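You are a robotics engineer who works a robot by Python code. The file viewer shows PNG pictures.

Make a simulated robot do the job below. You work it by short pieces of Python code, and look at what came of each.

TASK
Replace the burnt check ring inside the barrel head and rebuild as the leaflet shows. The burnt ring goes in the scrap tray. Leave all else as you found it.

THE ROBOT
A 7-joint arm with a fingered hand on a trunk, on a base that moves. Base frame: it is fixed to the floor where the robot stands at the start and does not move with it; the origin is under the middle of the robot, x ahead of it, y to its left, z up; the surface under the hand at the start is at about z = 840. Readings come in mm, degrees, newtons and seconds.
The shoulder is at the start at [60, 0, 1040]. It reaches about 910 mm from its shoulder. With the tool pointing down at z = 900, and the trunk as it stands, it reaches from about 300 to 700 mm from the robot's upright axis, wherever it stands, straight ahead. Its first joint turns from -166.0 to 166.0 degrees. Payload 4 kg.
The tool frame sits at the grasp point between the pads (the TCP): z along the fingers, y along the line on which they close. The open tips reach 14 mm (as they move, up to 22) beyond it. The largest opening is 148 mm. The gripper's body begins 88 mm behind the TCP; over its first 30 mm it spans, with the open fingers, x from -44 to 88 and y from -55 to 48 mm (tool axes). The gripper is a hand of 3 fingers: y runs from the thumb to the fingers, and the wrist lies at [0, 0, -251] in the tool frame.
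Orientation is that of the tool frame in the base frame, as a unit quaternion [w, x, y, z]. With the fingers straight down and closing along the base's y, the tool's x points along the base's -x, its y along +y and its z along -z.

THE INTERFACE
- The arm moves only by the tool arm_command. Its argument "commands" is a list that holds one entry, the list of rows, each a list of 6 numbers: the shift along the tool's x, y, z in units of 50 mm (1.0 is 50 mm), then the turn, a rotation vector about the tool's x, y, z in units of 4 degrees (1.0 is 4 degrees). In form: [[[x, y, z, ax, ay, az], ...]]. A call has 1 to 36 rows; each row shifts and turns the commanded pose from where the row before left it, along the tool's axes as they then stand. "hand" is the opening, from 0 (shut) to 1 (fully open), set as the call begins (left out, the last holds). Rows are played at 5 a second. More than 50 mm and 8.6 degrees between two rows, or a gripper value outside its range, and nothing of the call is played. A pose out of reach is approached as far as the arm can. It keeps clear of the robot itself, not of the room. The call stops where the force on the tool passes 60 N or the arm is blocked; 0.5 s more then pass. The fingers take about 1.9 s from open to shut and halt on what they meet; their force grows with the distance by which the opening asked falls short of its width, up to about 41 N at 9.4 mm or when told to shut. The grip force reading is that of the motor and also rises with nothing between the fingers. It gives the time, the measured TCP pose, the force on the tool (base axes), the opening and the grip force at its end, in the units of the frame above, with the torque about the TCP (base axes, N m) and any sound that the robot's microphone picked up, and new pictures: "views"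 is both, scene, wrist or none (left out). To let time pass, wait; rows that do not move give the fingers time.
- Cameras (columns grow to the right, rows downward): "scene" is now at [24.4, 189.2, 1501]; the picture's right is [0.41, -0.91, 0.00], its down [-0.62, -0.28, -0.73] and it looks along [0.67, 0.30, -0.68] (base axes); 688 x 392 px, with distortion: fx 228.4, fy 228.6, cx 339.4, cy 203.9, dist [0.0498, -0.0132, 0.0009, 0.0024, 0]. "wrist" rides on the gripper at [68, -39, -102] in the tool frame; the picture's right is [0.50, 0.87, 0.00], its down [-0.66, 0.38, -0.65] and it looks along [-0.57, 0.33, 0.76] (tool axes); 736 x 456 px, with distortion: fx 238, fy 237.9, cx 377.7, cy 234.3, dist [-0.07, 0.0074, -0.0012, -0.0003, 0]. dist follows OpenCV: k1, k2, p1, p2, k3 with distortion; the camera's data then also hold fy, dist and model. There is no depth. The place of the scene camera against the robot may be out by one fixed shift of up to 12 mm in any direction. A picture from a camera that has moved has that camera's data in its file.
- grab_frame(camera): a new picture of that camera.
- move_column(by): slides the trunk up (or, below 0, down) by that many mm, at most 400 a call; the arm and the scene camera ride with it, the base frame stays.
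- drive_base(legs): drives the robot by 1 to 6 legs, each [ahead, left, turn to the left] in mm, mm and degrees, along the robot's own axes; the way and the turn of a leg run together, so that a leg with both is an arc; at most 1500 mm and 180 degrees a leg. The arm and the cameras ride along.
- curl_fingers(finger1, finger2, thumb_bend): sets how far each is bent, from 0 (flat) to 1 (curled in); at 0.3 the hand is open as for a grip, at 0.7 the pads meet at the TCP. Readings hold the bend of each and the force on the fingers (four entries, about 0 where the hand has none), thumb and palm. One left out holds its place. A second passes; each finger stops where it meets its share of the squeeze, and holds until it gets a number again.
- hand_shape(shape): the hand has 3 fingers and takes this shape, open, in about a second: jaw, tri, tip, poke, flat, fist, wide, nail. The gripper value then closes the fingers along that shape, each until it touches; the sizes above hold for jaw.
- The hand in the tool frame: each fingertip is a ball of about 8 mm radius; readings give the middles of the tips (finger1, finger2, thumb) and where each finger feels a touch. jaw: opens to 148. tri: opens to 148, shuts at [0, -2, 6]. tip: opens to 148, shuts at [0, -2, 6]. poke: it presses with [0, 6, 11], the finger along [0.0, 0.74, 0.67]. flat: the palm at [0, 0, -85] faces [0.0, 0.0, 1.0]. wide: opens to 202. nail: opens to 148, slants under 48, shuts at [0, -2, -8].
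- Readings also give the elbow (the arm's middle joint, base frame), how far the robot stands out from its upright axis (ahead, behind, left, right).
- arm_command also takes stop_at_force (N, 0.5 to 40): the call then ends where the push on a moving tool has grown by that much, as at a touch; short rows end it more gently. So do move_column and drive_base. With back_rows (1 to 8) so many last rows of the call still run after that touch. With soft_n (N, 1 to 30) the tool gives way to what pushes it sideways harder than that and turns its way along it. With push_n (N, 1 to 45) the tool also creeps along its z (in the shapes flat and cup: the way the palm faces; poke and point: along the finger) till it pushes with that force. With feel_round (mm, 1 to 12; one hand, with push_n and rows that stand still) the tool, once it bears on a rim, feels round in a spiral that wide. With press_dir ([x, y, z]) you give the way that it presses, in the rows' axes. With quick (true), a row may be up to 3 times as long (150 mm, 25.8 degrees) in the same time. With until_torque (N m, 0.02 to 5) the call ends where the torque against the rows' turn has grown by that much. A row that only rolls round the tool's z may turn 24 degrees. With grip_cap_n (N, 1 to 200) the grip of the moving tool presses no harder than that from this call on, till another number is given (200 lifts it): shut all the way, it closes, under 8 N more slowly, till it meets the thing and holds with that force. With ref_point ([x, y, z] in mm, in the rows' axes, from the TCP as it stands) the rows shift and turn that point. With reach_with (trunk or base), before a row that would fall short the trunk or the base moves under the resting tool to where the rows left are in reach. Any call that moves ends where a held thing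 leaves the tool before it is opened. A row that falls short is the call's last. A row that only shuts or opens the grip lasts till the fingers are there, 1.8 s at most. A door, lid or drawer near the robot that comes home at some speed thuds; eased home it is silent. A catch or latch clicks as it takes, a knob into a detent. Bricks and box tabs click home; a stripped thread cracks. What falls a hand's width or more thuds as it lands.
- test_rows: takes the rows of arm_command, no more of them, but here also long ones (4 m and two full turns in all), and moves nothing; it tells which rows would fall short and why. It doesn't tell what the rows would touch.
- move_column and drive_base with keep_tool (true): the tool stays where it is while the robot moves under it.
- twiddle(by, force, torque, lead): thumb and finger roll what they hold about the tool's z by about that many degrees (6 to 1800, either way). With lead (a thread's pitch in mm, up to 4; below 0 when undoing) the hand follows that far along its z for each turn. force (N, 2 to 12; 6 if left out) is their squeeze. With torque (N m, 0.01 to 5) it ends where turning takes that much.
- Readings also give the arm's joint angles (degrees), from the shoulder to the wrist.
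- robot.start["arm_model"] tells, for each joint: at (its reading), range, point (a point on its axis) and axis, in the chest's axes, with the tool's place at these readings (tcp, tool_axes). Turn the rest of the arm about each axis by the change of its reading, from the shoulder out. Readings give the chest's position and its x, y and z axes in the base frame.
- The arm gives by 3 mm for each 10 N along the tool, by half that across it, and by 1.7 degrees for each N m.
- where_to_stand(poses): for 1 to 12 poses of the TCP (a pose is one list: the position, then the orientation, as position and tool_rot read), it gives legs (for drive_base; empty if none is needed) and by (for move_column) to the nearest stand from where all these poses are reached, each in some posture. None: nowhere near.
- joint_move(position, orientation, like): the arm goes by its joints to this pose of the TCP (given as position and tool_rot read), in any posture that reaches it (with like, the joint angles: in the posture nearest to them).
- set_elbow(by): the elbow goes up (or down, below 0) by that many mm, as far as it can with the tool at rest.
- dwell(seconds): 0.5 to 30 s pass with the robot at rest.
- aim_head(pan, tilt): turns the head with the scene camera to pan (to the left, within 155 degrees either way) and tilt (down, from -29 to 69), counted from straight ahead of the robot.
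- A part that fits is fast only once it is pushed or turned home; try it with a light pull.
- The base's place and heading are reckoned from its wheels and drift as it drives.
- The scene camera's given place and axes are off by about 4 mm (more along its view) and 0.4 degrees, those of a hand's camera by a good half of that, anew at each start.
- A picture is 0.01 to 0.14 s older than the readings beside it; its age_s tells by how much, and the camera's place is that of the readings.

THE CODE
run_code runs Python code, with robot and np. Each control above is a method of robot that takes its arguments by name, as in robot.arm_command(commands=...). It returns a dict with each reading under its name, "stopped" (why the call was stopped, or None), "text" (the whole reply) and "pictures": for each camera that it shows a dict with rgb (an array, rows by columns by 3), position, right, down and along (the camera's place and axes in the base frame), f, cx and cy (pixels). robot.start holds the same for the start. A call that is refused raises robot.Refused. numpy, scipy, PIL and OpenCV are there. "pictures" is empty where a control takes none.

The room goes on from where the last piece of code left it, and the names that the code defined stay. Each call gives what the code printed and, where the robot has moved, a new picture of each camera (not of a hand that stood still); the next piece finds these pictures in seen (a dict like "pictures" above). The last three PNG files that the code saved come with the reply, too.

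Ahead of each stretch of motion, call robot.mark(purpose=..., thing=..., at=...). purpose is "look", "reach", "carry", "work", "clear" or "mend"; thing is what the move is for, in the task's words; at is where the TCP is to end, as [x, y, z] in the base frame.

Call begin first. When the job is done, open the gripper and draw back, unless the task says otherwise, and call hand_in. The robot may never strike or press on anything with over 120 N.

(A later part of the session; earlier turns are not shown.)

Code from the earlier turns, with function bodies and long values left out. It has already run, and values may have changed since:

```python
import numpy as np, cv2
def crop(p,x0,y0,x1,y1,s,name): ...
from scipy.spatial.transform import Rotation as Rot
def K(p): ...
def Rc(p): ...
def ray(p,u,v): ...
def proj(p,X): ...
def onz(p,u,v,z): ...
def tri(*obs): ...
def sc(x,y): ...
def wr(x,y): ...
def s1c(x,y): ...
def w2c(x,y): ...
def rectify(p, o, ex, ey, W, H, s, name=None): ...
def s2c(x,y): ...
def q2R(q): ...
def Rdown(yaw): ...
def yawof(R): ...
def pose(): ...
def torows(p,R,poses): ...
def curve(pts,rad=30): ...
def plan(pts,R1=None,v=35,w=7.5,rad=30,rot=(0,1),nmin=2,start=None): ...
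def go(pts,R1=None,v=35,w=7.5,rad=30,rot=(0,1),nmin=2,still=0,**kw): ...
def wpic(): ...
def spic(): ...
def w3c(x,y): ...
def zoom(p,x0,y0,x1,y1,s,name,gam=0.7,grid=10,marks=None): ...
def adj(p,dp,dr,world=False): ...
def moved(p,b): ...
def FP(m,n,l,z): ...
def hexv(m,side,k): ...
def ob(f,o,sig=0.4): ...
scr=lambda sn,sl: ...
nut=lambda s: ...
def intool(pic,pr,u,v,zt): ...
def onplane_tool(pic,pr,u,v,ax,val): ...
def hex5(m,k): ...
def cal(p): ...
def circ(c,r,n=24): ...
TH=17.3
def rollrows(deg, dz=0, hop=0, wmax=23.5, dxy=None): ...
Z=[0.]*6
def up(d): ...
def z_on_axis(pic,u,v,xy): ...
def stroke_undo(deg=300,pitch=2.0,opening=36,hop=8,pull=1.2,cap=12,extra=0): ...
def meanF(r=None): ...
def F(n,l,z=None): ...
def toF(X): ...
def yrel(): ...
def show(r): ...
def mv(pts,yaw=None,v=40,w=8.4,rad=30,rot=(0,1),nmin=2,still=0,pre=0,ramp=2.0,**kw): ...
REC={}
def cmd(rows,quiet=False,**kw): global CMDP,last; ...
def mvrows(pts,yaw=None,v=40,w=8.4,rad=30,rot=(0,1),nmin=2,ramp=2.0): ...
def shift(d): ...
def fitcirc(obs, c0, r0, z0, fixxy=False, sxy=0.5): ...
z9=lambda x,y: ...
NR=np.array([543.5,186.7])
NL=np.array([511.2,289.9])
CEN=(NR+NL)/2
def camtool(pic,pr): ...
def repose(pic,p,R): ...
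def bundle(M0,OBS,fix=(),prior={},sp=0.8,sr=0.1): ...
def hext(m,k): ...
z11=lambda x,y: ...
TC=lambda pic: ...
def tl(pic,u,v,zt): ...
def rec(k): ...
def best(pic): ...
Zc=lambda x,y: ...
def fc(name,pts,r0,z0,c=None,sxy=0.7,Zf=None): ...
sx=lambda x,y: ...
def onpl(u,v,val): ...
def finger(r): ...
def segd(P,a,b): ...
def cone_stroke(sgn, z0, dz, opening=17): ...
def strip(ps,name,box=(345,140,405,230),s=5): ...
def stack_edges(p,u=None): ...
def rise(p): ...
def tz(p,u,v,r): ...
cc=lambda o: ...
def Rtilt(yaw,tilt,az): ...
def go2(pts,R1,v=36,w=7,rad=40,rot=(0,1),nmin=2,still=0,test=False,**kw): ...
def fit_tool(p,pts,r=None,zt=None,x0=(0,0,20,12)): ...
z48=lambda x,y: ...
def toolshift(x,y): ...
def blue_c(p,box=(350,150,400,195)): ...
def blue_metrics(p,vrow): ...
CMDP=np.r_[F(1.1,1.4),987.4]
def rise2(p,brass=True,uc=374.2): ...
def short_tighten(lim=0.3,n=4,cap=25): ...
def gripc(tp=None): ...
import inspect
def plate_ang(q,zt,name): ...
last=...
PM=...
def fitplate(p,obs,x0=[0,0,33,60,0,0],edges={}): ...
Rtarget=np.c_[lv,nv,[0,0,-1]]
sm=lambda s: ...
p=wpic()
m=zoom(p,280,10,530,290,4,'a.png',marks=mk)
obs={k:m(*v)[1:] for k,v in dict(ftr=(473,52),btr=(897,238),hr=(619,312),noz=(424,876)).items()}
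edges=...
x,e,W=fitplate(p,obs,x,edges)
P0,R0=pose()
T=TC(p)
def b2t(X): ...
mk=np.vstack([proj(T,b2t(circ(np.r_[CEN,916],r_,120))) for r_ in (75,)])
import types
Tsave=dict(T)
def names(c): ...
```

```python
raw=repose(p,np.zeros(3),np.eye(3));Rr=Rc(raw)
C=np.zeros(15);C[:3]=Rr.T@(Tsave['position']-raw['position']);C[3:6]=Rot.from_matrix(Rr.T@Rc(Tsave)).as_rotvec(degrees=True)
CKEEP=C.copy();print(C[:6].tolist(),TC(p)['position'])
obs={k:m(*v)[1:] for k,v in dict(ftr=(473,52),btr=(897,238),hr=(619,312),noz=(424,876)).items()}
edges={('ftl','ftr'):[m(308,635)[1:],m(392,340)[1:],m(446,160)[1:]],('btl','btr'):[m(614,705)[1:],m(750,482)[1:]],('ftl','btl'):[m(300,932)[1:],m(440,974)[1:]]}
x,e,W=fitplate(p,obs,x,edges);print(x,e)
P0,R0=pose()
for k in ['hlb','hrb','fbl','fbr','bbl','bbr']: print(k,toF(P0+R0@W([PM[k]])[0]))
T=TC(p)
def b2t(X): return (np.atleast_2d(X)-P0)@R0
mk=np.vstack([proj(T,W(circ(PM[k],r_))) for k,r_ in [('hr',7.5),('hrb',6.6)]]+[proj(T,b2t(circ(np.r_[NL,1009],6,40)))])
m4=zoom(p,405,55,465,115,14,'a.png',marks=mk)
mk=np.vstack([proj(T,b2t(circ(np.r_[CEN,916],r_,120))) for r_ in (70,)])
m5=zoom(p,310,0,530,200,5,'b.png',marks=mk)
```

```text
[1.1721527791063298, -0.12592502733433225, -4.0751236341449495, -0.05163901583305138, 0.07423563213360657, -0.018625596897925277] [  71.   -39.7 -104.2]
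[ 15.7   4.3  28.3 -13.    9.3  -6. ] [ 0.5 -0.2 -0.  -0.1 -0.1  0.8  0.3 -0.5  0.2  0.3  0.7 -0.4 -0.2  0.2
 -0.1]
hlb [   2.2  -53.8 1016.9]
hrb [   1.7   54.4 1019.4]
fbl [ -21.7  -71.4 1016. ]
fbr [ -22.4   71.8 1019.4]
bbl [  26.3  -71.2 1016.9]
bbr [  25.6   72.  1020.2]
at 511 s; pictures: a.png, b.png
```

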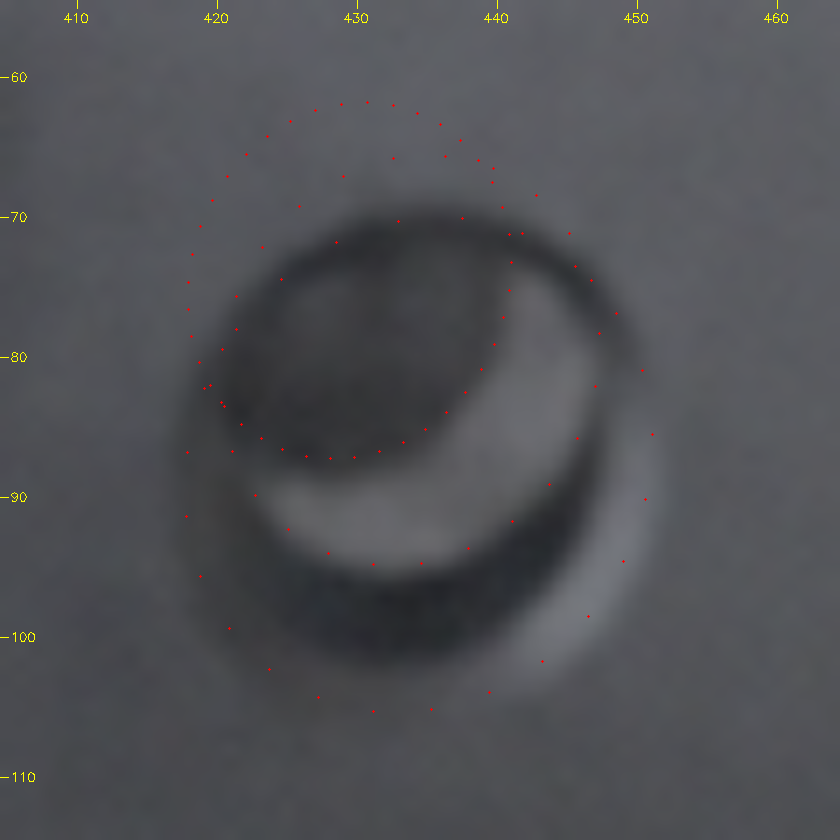

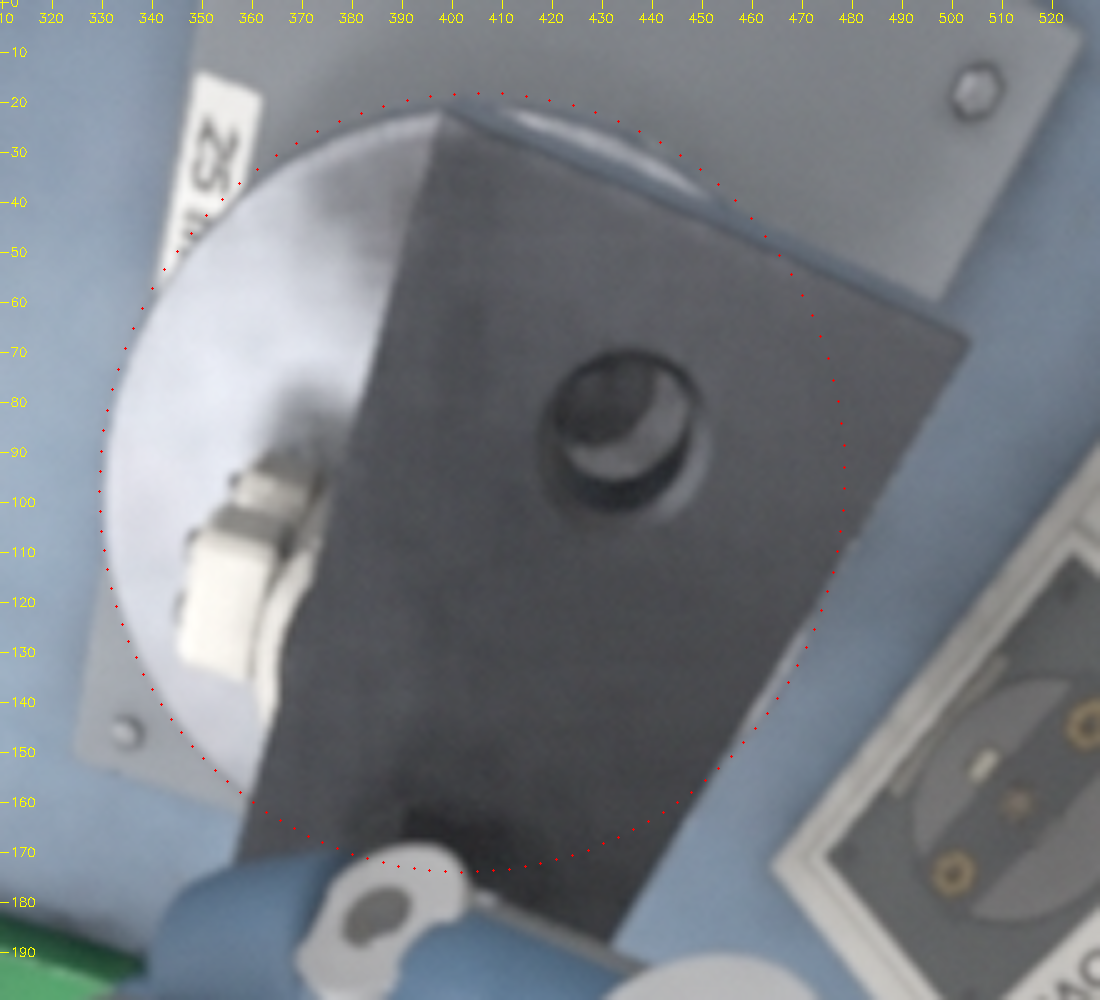

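```python
Rpt=Rot.from_euler('ZYX',x[3:],degrees=True).as_matrix();cpt=x[:3].copy()
Cm=P0+R0@cpt      # measured centre of plate top
C1=F(0,-0.2,Cm[2]-5)
R1=Rtarget@Rpt.T;P1=C1-R1@cpt
dP=P1-P0;rv=Rot.from_matrix(R0.T@R1).as_rotvec(degrees=True);print(toF(Cm),dP,rv)
rows=[];Rq=R0
for f_ in (.3,.4,.3):
    rows.append([*(Rq.T@dP*f_/50),*(rv*f_/4)]);Rq=Rq@Rot.from_rotvec(rv*f_,degrees=True).as_matrix()
dn=lambda d,Rq=Rq:[*(Rq.T@np.array([0,0,-d])/50),0,0,0]
rows+=[dn(1.5)]*8
rows=[[float(v) for v in r_] for r_ in rows]
robot.mark(purpose='carry',thing='clamp plate',at=[float(v) for v in P1-[0,0,31]])
r=cmd(rows,stop_at_force=4)
p=wpic();m=zoom(p,280,10,530,290,4,'a.png')
```

```text
[   1.7    0.  1030.7] [-1.3  0.2 -4.7] [ 0.8 -1.5  0.2]
t 513.7 pos [525.4, 228.4, 1045.0] F-frame [-4.8 -8.9] yaw -102.0 tilt [-2.9, -10.5] F [0.6, -1.1, -9.0] T [-0.09, -0.02, 0.0] w 9.4 gf 28.4 stop None
    touch: [-, [11.3, 14.1, -2.4], [3.8, -7.2, -0.2]]
      cmd [  -7.2  -10.4 1043.6]
at 514 s; pictures: scene, wrist, a.png
```

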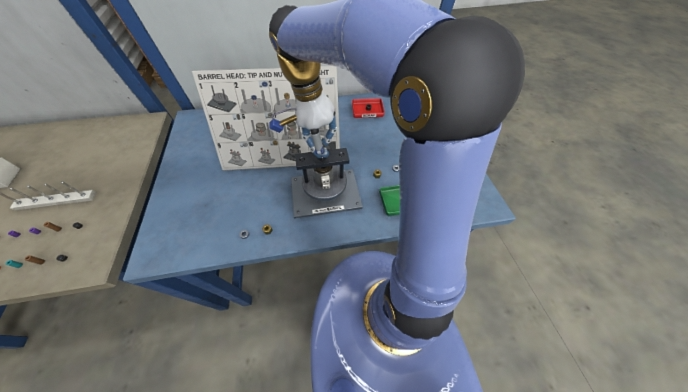

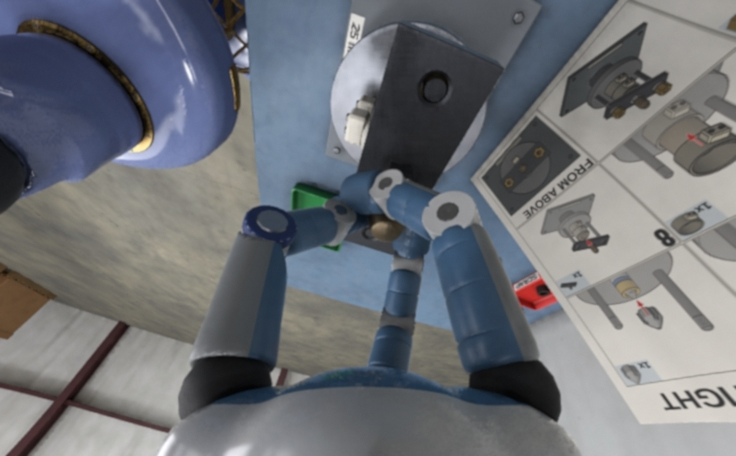

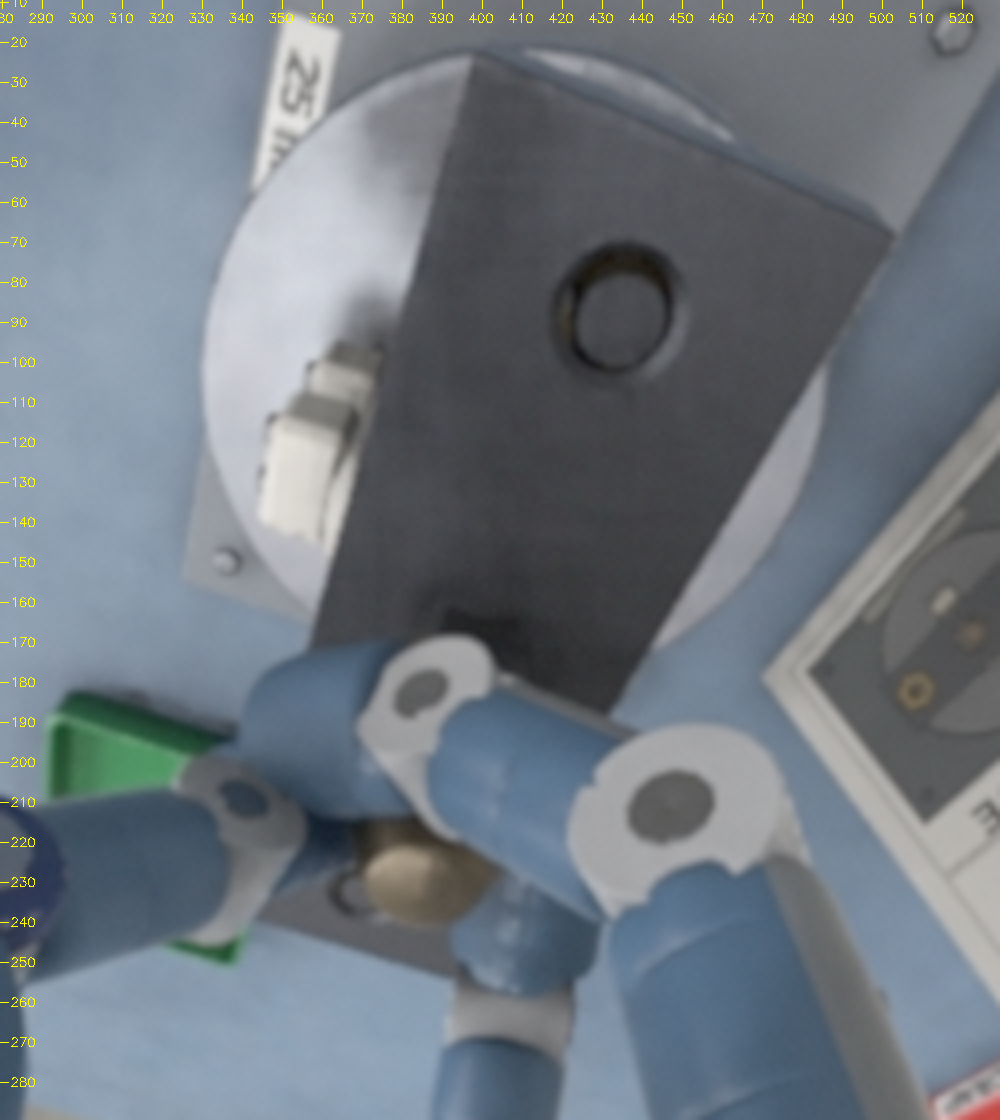

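```python
r=cmd([shift([0,0,-2.5])]*6+[shift([0,0,-1])]*7,stop_at_force=7)
p=wpic();m=zoom(p,280,10,530,290,4,'a.png')
```

```text
t 516.9 pos [524.9, 227.6, 1027.0] F-frame [-5.5 -9.5] yaw -102.0 tilt [-2.9, -10.5] F [0.7, 0.3, -6.5] T [-0.09, -0.03, -0.03] w 9.8 gf 28.1 stop stopped in row 13: the force on the tool changed by as much as was asked; the commanded pose now lies on the row's line, as far along as the tool got
    touch: [-, [10.9, 14.1, -2.3], [3.8, -7.3, -0.3]]
    stopped in row 13: the force on the tool changed by as much as was asked; the commanded pose now lies on the row's line, as far along as the tool got
      cmd [  -7.2  -10.4 1027. ]
at 517 s; pictures: scene, wrist, a.png
```

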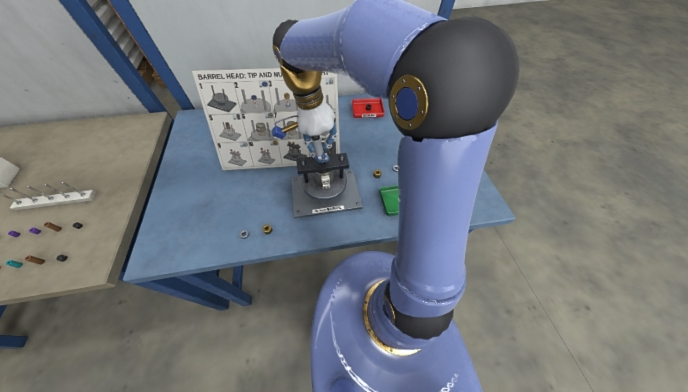

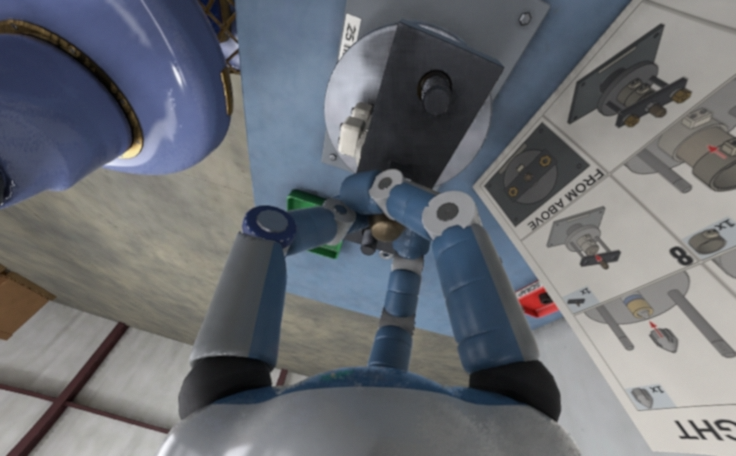

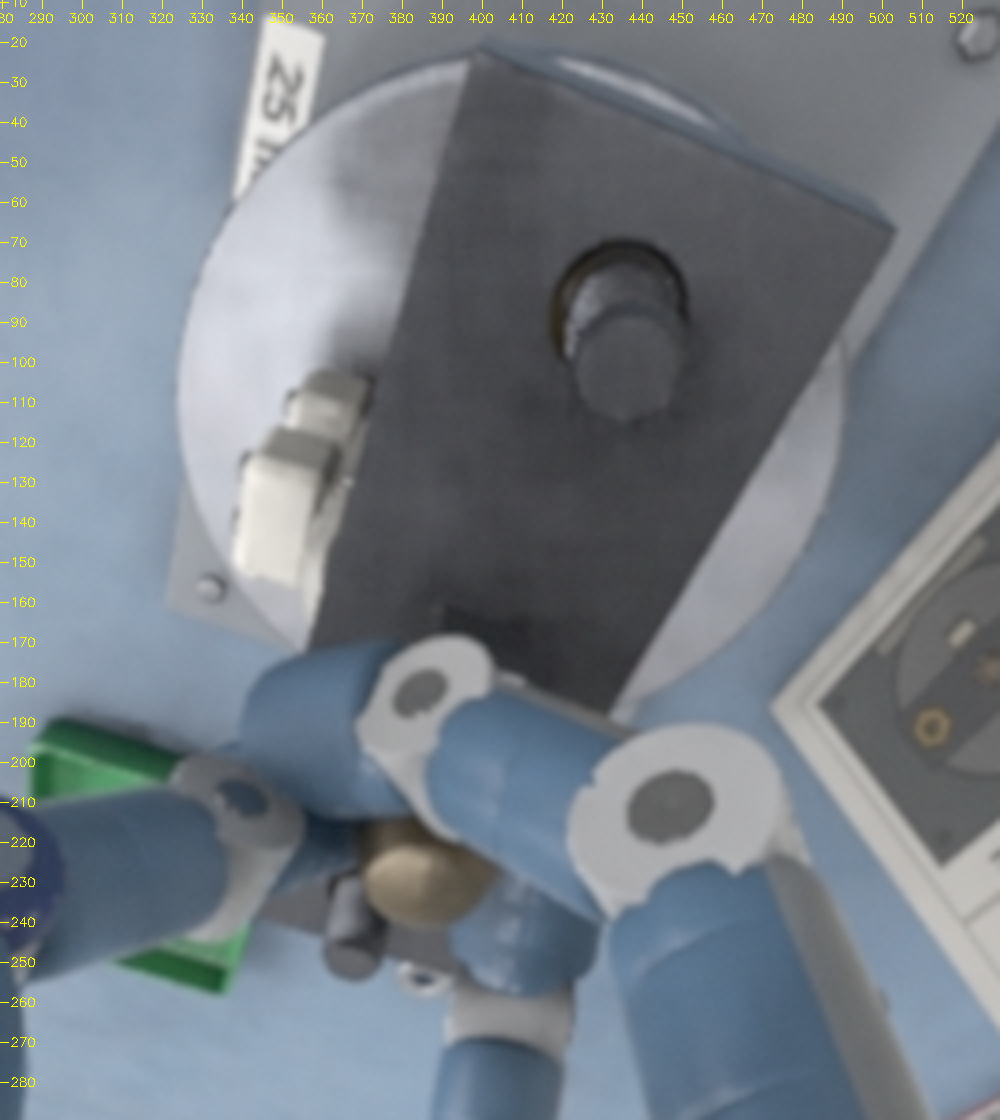

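```python
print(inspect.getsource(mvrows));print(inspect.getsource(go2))
robot.mark(purpose='clear',thing='clamp plate',at=[float(v) for v in CMDP+[0,0,45]])
r=cmd([shift([0,0,-1.2]),Z,Z],hand=56/148)
print(last['fingertips'])
p=wpic();m=zoom(p,280,10,530,290,4,'a.png')
for k in ('washR_free','washR_park','washL_free','washL_park'): print(k,toF(REC[k]['p']),toF(REC[k]['cmd']),REC[k]['yaw'],REC[k]['w'],gripc(REC[k]['tips']))
```

```text
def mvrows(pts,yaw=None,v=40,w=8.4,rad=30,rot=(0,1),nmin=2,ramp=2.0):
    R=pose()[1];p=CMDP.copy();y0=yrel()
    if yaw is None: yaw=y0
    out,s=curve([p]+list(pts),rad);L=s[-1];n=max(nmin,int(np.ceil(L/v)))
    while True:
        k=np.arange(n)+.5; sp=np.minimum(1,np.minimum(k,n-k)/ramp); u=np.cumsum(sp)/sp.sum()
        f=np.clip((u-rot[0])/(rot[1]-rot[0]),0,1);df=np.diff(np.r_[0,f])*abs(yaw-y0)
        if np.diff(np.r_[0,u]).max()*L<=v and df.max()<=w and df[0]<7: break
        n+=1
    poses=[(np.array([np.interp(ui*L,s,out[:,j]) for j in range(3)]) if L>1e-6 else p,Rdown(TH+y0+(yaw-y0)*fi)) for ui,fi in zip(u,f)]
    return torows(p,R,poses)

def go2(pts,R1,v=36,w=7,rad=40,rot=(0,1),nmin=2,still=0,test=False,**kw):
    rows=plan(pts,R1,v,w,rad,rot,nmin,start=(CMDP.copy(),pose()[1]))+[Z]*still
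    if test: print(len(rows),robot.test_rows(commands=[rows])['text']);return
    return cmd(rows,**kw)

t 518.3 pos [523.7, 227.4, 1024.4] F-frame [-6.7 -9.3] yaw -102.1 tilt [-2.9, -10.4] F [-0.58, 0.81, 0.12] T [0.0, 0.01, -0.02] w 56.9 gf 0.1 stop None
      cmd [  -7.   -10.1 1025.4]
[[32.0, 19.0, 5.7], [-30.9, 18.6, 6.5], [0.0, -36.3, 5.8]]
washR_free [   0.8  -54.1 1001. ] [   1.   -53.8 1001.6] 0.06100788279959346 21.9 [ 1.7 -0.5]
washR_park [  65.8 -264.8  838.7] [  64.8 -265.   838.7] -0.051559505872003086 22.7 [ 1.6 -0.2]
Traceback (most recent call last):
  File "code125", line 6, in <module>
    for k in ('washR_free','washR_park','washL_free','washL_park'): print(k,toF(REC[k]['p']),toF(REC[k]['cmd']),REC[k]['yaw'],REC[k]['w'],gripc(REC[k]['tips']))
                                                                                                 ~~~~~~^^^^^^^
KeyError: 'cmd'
at 518 s; pictures: scene, wrist, a.png
```

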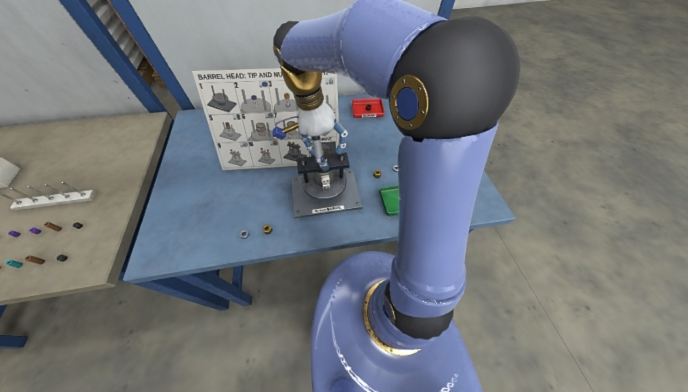

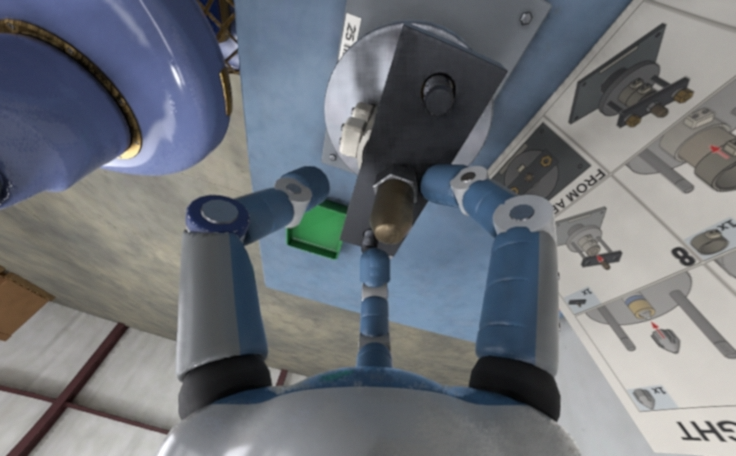

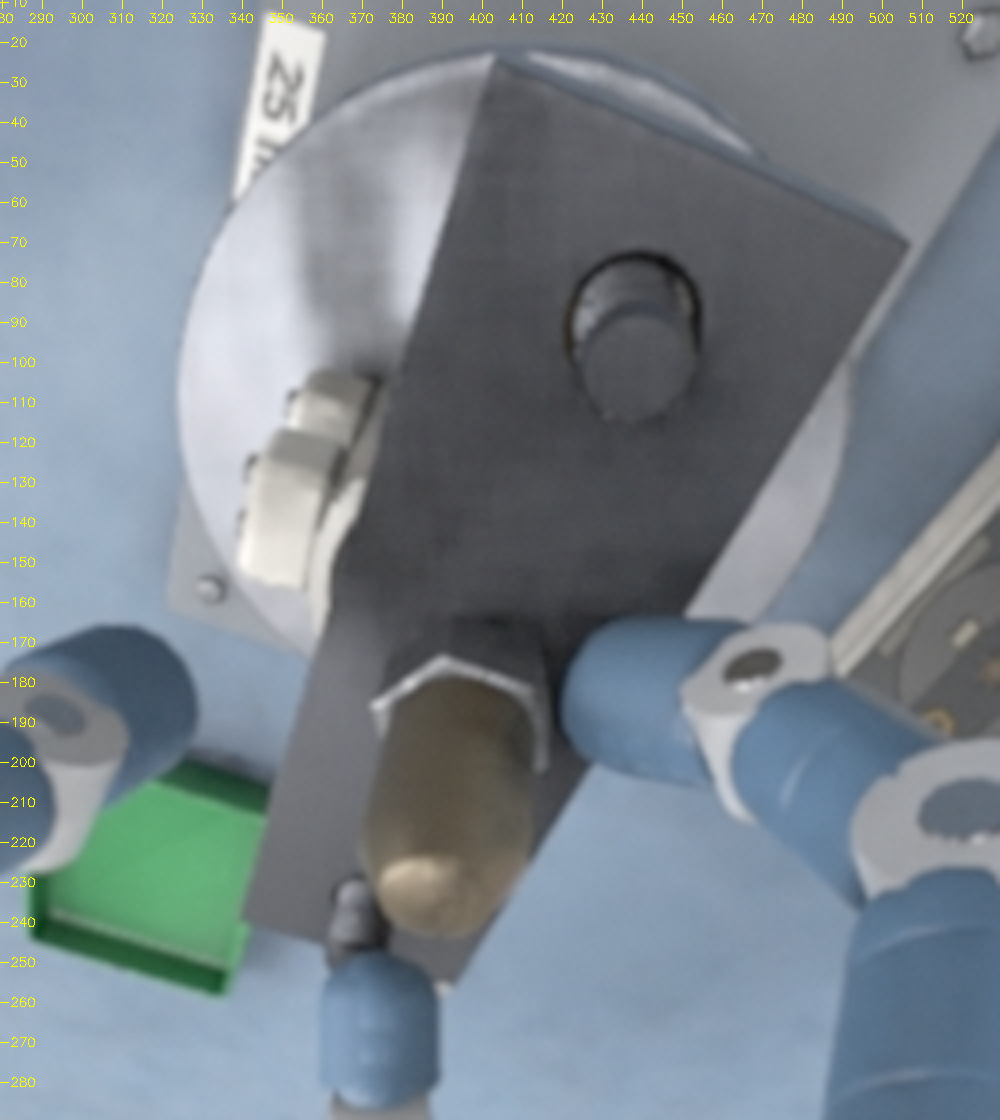

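```python
robot.mark(purpose='reach',thing='right washer',at=[float(v) for v in F(64,-265,840)])
c=toF(CMDP)
r=go2([F(c[0],c[1],1085),F(30,-160,1075),F(64,-265,990),F(64,-265,925)],Rdown(TH+0),v=34,w=8,rad=25,rot=(0.12,0.92))
last=robot.hand_shape(shape='nail')
r=mv([F(64,-265,872)],yaw=0,v=14,hand=36/148,still=2)
p=wpic();m=zoom(p,320,140,440,250,7,'a.png');print(last['fingertips'])
```

```text
t 522.5 pos [669.0, 3.9, 922.2] F-frame [  65.5 -265.9] yaw -0.2 tilt [-0.2, -0.1] F [0.0, -0.4, 0.8] T [0.0, 0.0, -0.01] w 57.0 gf 0.1 stop None
      cmd [  64.4 -265.2  924.3]
t 525.5 pos [668.2, 6.0, 871.3] F-frame [  65.4 -263.7] yaw 0.3 tilt [0.3, 0.1] F [0.31, -0.31, -0.03] T [0.01, 0.02, 0.02] w 44.1 gf 0.0 stop None
      cmd [  64.3 -264.7  871.8]
[[22.1, 13.6, -8.2], [-22.1, 13.2, -7.6], [-0.2, -27.6, -6.6]]
at 526 s; pictures: scene, wrist, a.png
```

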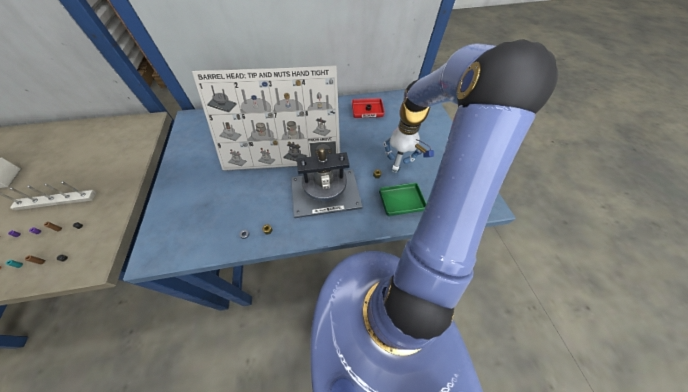

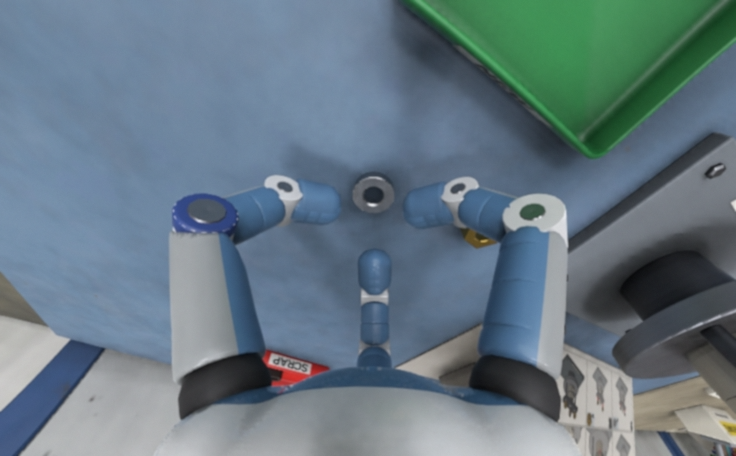

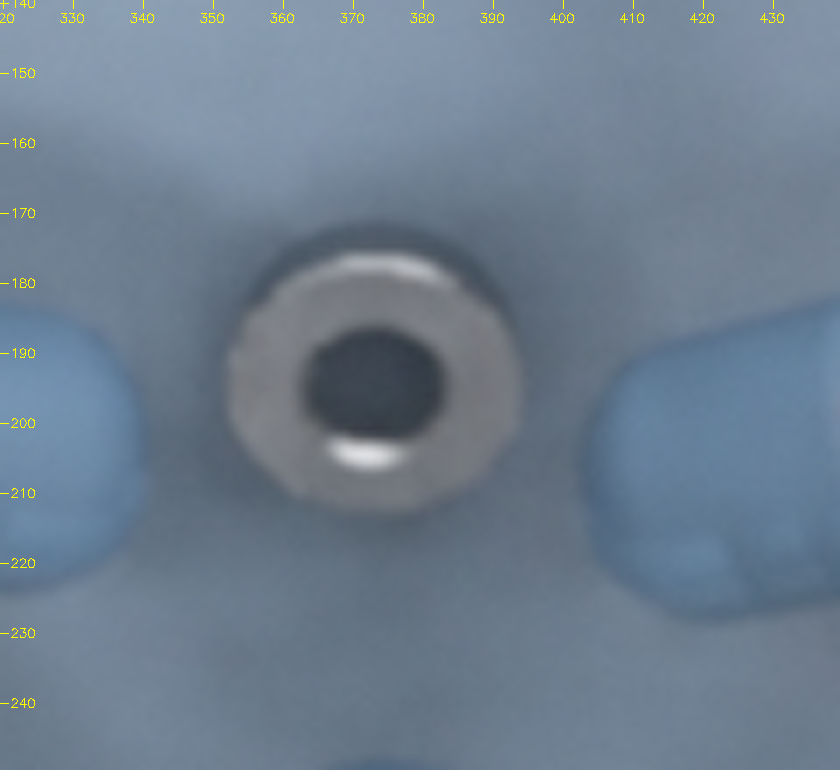

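```python
pts=[m(x_,y_)[1:] for x_,y_ in [(226,388),(524,388),(375,253),(375,516)]]
f1=fit_tool(p,pts,zt=871.5-847.2);print(f1,fit_tool(p,pts,r=13))
off=f1[0][:2]-np.array([0,-0.7]);assert np.linalg.norm(off)<4
t=CMDP[:2]+toolshift(*off)
r=mv([np.r_[t,855],np.r_[t,844]],yaw=0,v=12,rad=5,quiet=True,hand=36/148)
r=cmd([up(-1.2)]*4,stop_at_force=2.5)
p=wpic();m=zoom(p,320,150,440,270,7,'a.png');print(last['fingertips'])
```

```text
(array([ 1.1, -2.4, 24.3, 13.5]), 0.16) (array([ 3.6, -3.8, 19.6, 13. ]), 0.16)
t 528.4 pos [667.3, 3.0, 839.1] F-frame [  63.6 -266.3] yaw -0.2 tilt [-0.2, -0.0] F [0.0, 0.9, 0.7] T [0.01, 0.0, -0.02] w 35.8 gf 0.0 stop stopped in row 4: the force on the tool changed by as much as was asked; the commanded pose now lies on the row's line, as far along as the tool got
    touch: [-, [-19.3, 8.3, 0.3], -]
    stopped in row 4: the force on the tool changed by as much as was asked; the commanded pose now lies on the row's line, as far along as the tool got
      cmd [  63.3 -266.2  839.1]
[[22.1, 13.6, -8.2], [-22.1, 13.2, -7.6], [-0.2, -25.8, -7.4]]
at 528 s; pictures: scene, wrist, a.png
```

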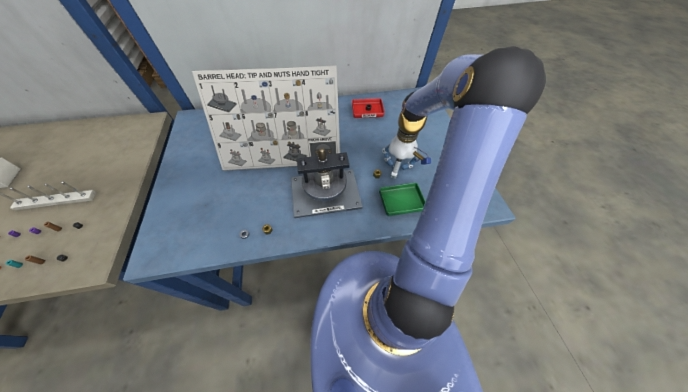

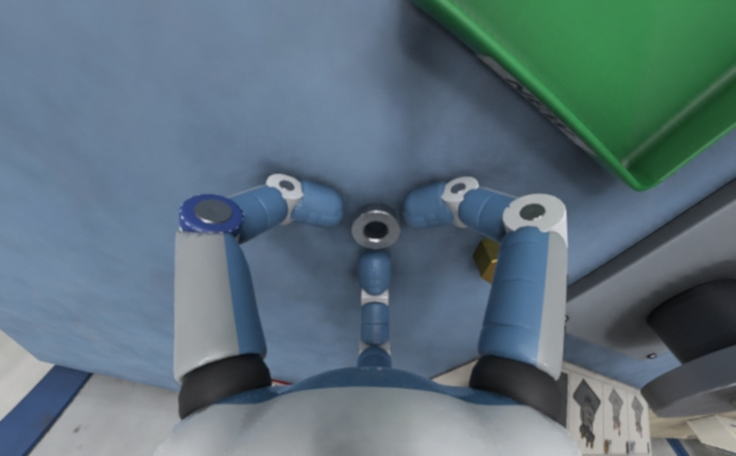

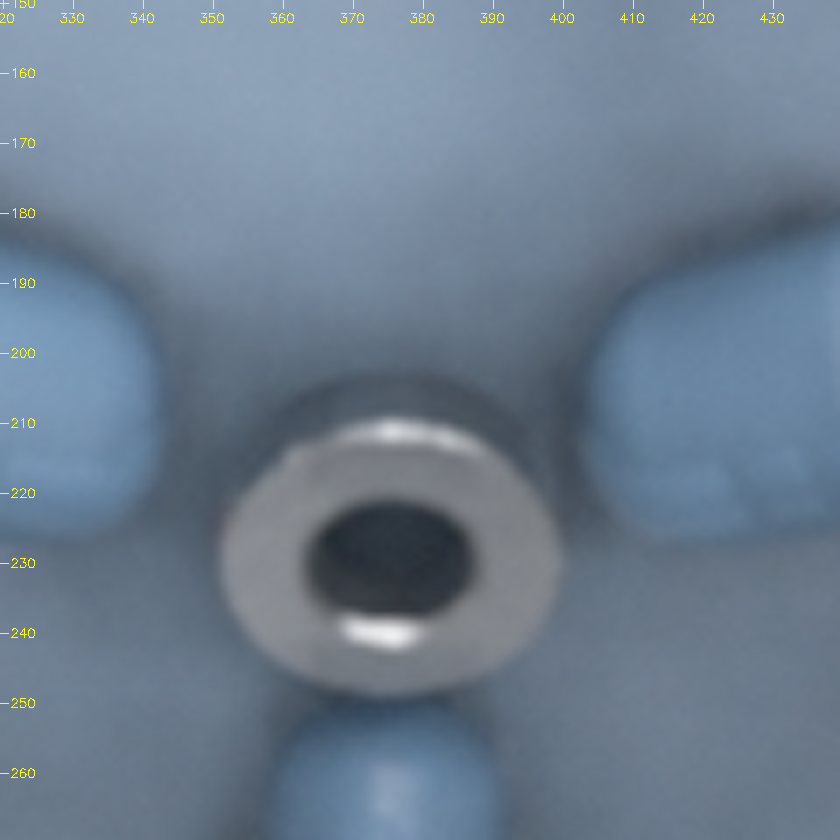

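```python
r=cmd([Z],hand=0,grip_cap_n=6)
print(gripc(),last['fingertips'])
assert 19<last['width']<27
robot.mark(purpose='carry',thing='right washer',at=[float(v) for v in np.r_[NR,996]])
c=toF(CMDP)
r=cmd([up(3),up(8)],quiet=True)
r=mv([F(c[0],c[1],930),F(20,-130,1045),F(0,-54.1,1045),F(0,-54.1,1017)],yaw=0,v=32,rad=25,still=1)
p=wpic();m=zoom(p,330,170,430,270,8,'a.png');print(last['fingertips'],gripc())
```

```text
t 529.6 pos [667.3, 3.0, 838.7] F-frame [  63.6 -266.3] yaw -0.2 tilt [-0.2, -0.0] F [-0.24, -0.12, 0.94] T [0.02, -0.02, 0.04] w 22.6 gf 5.8 stop None
    touch: [[10.3, 6.8, -7.6], [-9.3, 6.6, -9.0], [0.6, -12.7, -8.0]]
      cmd [  63.4 -266.2  839. ]
[ 0.7 -0.2] [[16.8, 9.6, -8.1], [-15.7, 9.0, -9.0], [-0.3, -19.0, -8.5]]
t 533.6 pos [543.2, 184.5, 1018.3] F-frame [ -0.9 -56.1] yaw -0.2 tilt [-0.0, 0.2] F [0.7, -0.5, -0.3] T [-0.02, -0.02, -0.01] w 22.1 gf 5.9 stop None
    touch: [[11.0, 6.3, -8.6], [-10.4, 6.6, -9.2], [1.3, -12.6, -8.1]]
      cmd [  -0.2  -54.6 1017.3]
[[16.8, 9.6, -8.1], [-15.7, 9.0, -9.0], [-0.3, -19.0, -8.5]] [ 0.7 -0.2]
at 534 s; pictures: scene, wrist, a.png
```

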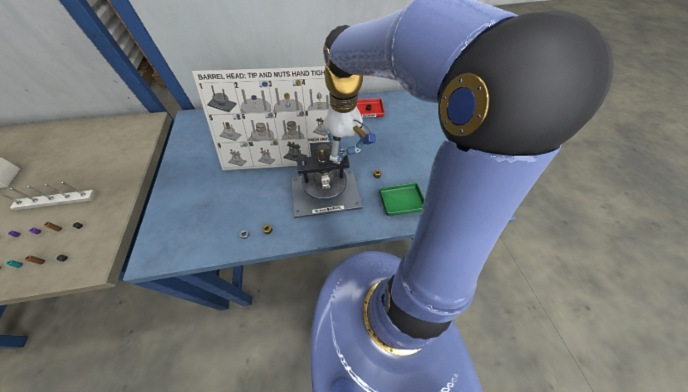

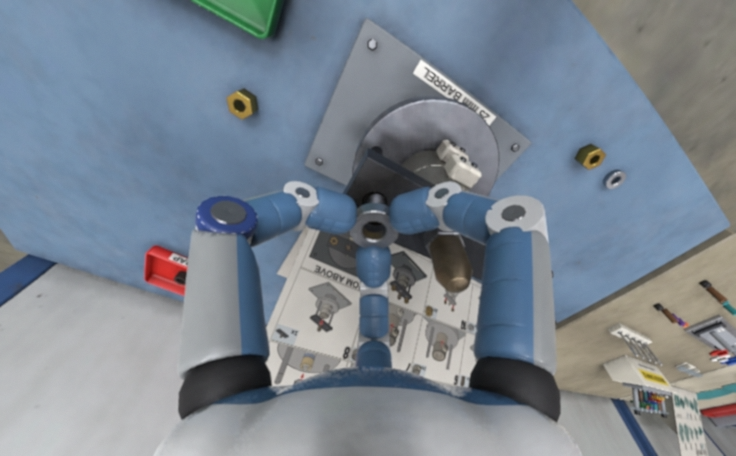

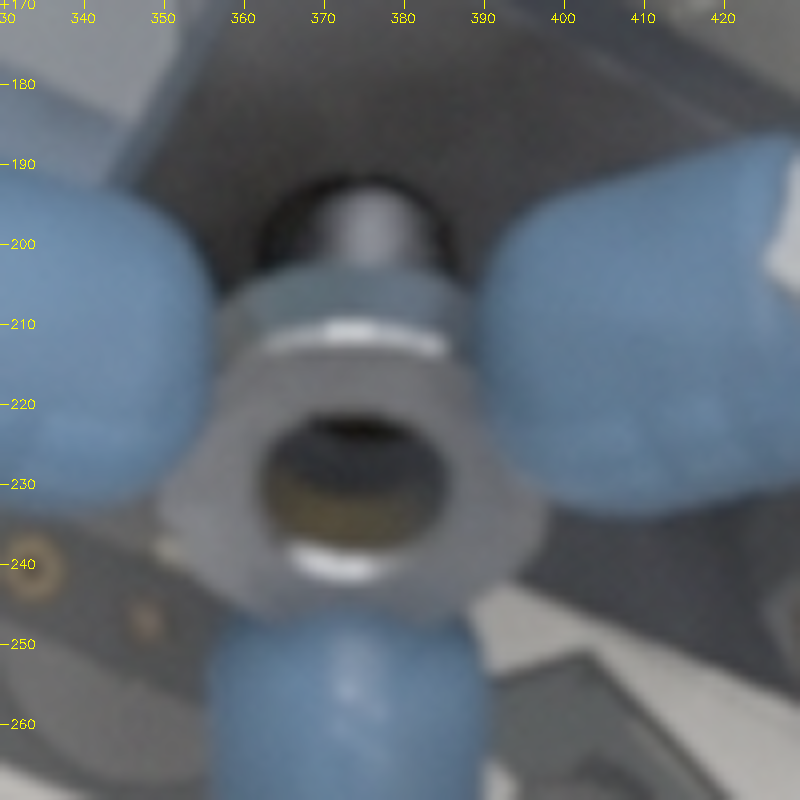

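```python
def rl(v): return np.round([v[0]*.5+v[1]*.866, v[0]*.866-v[1]*.5],1)   # right, toward camera
w_=fit_tool(p,[m(x_,y_)[1:] for x_,y_ in [(259,485),(451,485),(355,412)]],zt=-8.2,x0=(0,0,0,6.5));print('washer hole',w_,rl(w_[0]))
print('washer',rl(tl(p,*m(354,490)[1:],-8.2)))
h_=fit_tool(p,[m(x_,y_)[1:] for x_,y_ in [(256,255),(462,255),(359,172),(285,200),(435,200)]],zt=22.8,x0=(0,0,20,7.5));print('plate hole',h_,rl(h_[0]))
print('stud far edge',rl(tl(p,*m(358,440)[1:],8.8)),'stud near foot',rl(tl(p,*m(366,184)[1:],22.8)))
zoom(p,350,185,400,245,14,'a.png',gam=0.45)
```

```text
washer hole (array([ 0.3, -1. , -8.2,  6.3]), 0.0) [-0.7  0.8]
washer [-0.8  0.6]
plate hole (array([-2. ,  0.4, 22.8,  8.1]), 0.05) [-0.7 -1.9]
stud far edge [-0.7 -8.8] stud near foot [-0.1  5.2]
at 534 s; pictures: a.png
```

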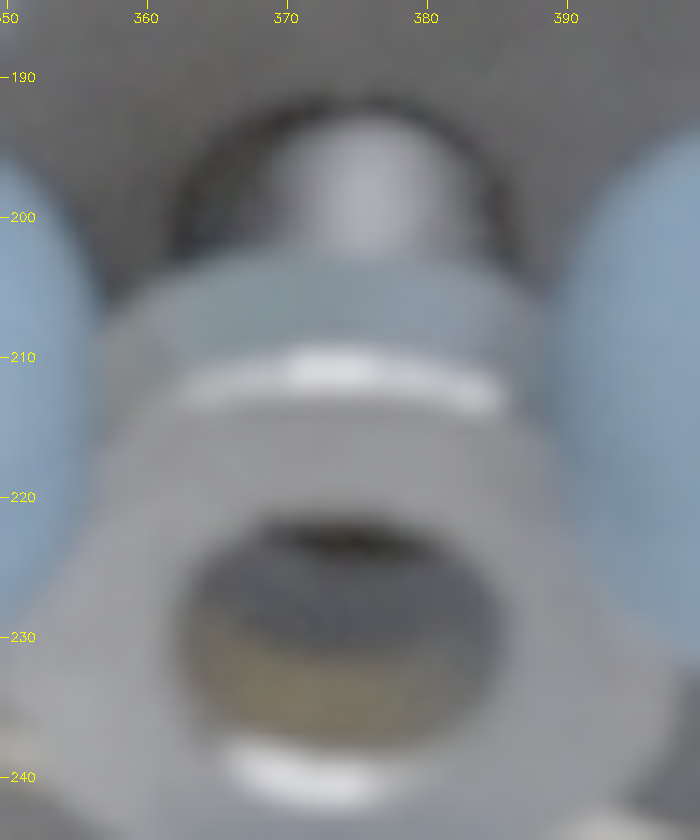

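```python
def lr2t(a,b): return (a*.5+b*.866, a*.866-b*.5)
s=toolshift(*lr2t(0.6,-2.1))
r=cmd([shift([s[0]*.6,s[1]*.6,-1.5]),shift([s[0]*.4,s[1]*.4,-2])]+[up(-1.5)]*5+[up(-2)]*4+[up(-1)]*5,stop_at_force=2.5)
p=wpic();m=zoom(p,330,170,430,270,8,'a.png',gam=.5);print(last['fingertips'],gripc())
```

```text
t 535.4 pos [545.0, 187.4, 1011.0] F-frame [  1.7 -53.8] yaw -0.2 tilt [-0.0, 0.2] F [-0.2, -1.6, 1.2] T [0.01, 0.01, -0.03] w 22.5 gf 6.4 stop stopped in row 6: the force on the tool changed by as much as was asked; the commanded pose now lies on the row's line, as far along as the tool got
    touch: [[11.5, 5.3, -8.7], [-10.0, 5.4, -8.4], [0.9, -12.8, -9.0]]
    stopped in row 6: the force on the tool changed by as much as was asked; the commanded pose now lies on the row's line, as far along as the tool got
      cmd [   1.3  -53.  1011. ]
[[16.4, 8.1, -9.6], [-15.5, 7.8, -9.3], [-0.3, -19.0, -8.5]] [ 0.5 -0.8]
at 535 s; pictures: scene, wrist, a.png
```

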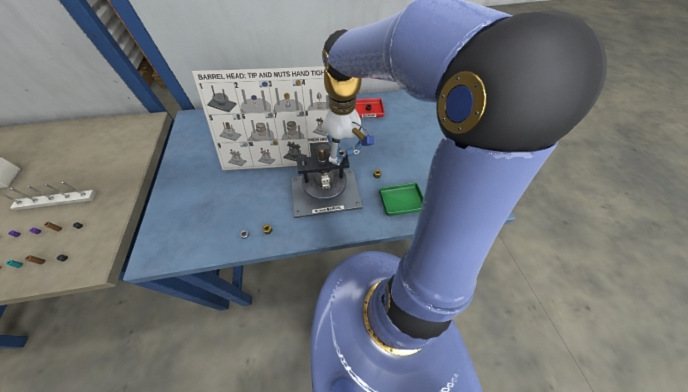

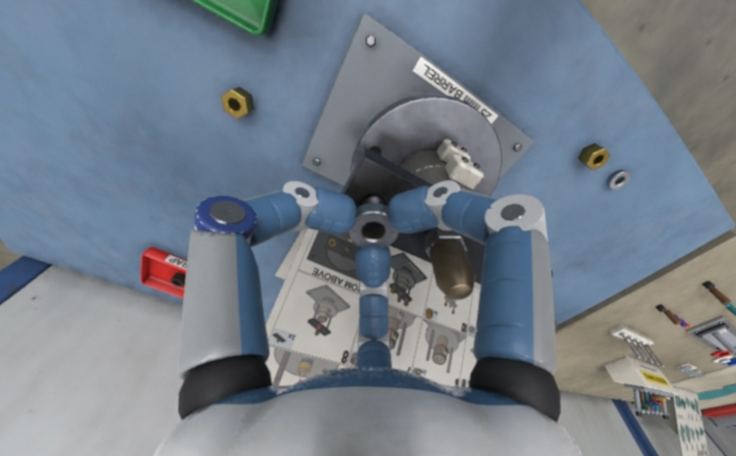

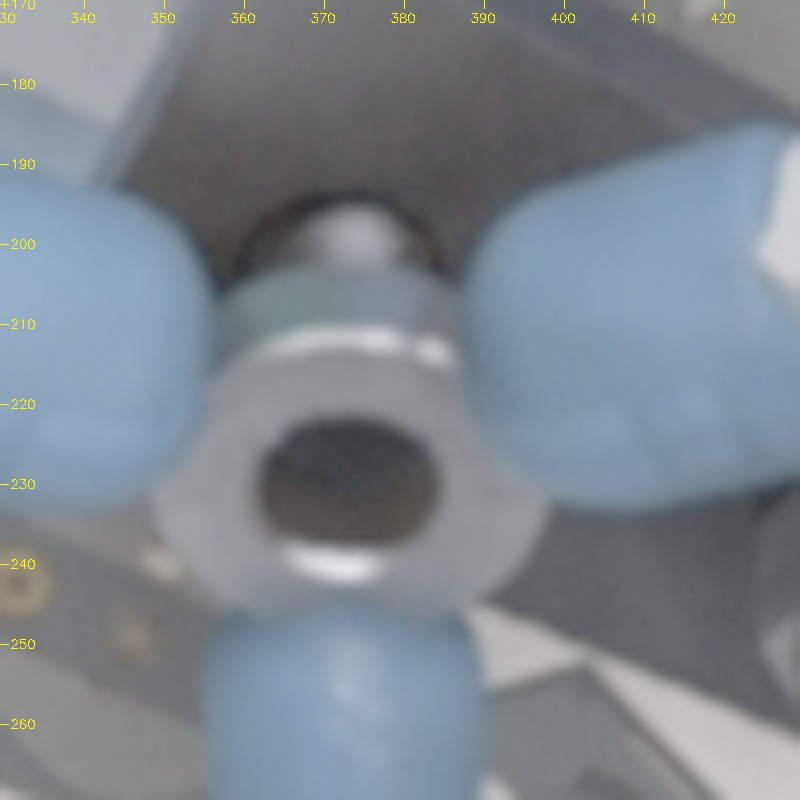

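```python
print('washer',rl(tl(p,*m(350,490)[1:],-8.6)))
h_=fit_tool(p,[m(x_,y_)[1:] for x_,y_ in [(237,272),(446,272),(341,190),(268,218),(418,218)]],zt=16,r=8.1);print('plate hole',h_,rl(h_[0]))
print('stud near foot',rl(tl(p,*m(350,203)[1:],16)))
Ft=pose()[1].T@meanF();print('force right,toward',rl(Ft),Ft)
m6=zoom(p,350,185,400,245,14,'a.png',gam=0.4)
m7=zoom(REC['washR_free']['pic'],330,170,430,270,8,'b.png',gam=0.5)
```

```text
washer [-1.   0.9]
plate hole (array([-0.5, -1.9, 16. ,  8.1]), 0.14) [-1.9  0.5]
stud near foot [-1.3  7.7]
force right,toward [-0.9  1.3] [ 0.7 -1.5 -1.2]
at 535 s; pictures: a.png, b.png
```

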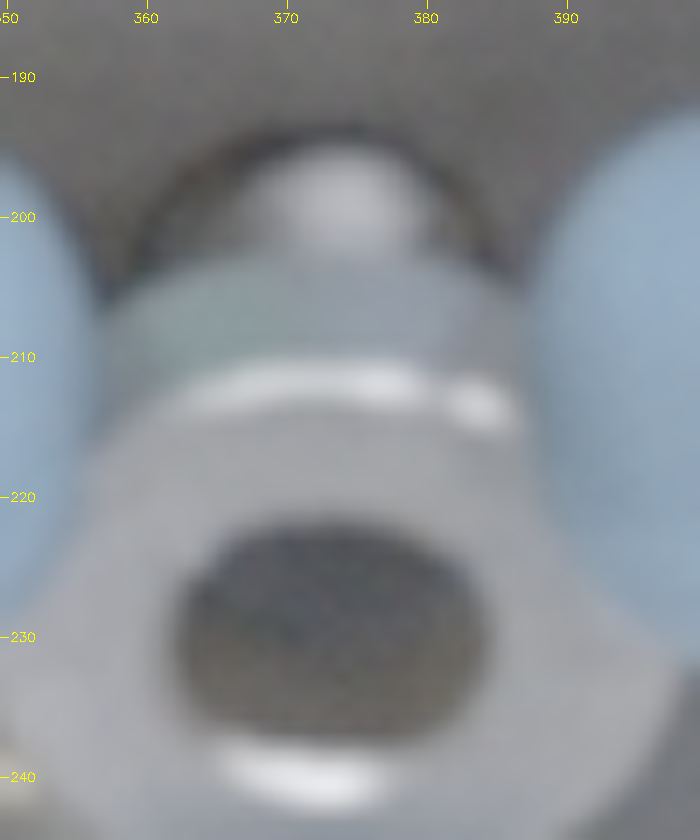

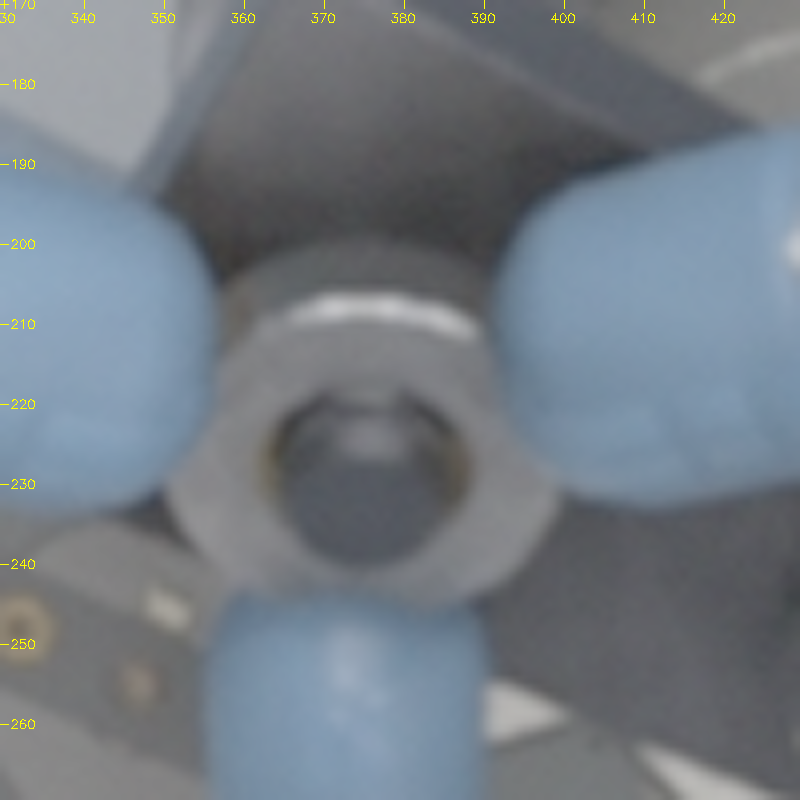

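```python
s=toolshift(*lr2t(-0.7,1.2))
r=cmd([shift([s[0],s[1],0])]+[up(-1)]*3+[up(-2)]*4+[up(-1)]*6,stop_at_force=3.5)
p=wpic();m=zoom(p,330,170,430,270,8,'a.png',gam=.5);print(last['fingertips'],gripc())
```

```text
t 538.4 pos [544.3, 187.1, 994.8] F-frame [  1.  -53.9] yaw -0.3 tilt [0.2, 0.5] F [-0.9, 0.4, 3.0] T [0.0, 0.0, 0.04] w 22.6 gf 6.3 stop None
    touch: [[12.2, 6.1, -8.2], [-12.3, 6.5, -7.4], [1.3, -12.3, -9.3]]
      cmd [  0.6 -54.2 994. ]
[[16.4, 8.1, -9.6], [-15.5, 7.8, -9.3], [-0.3, -19.0, -8.5]] [ 0.5 -0.8]
at 538 s; pictures: scene, wrist, a.png
```

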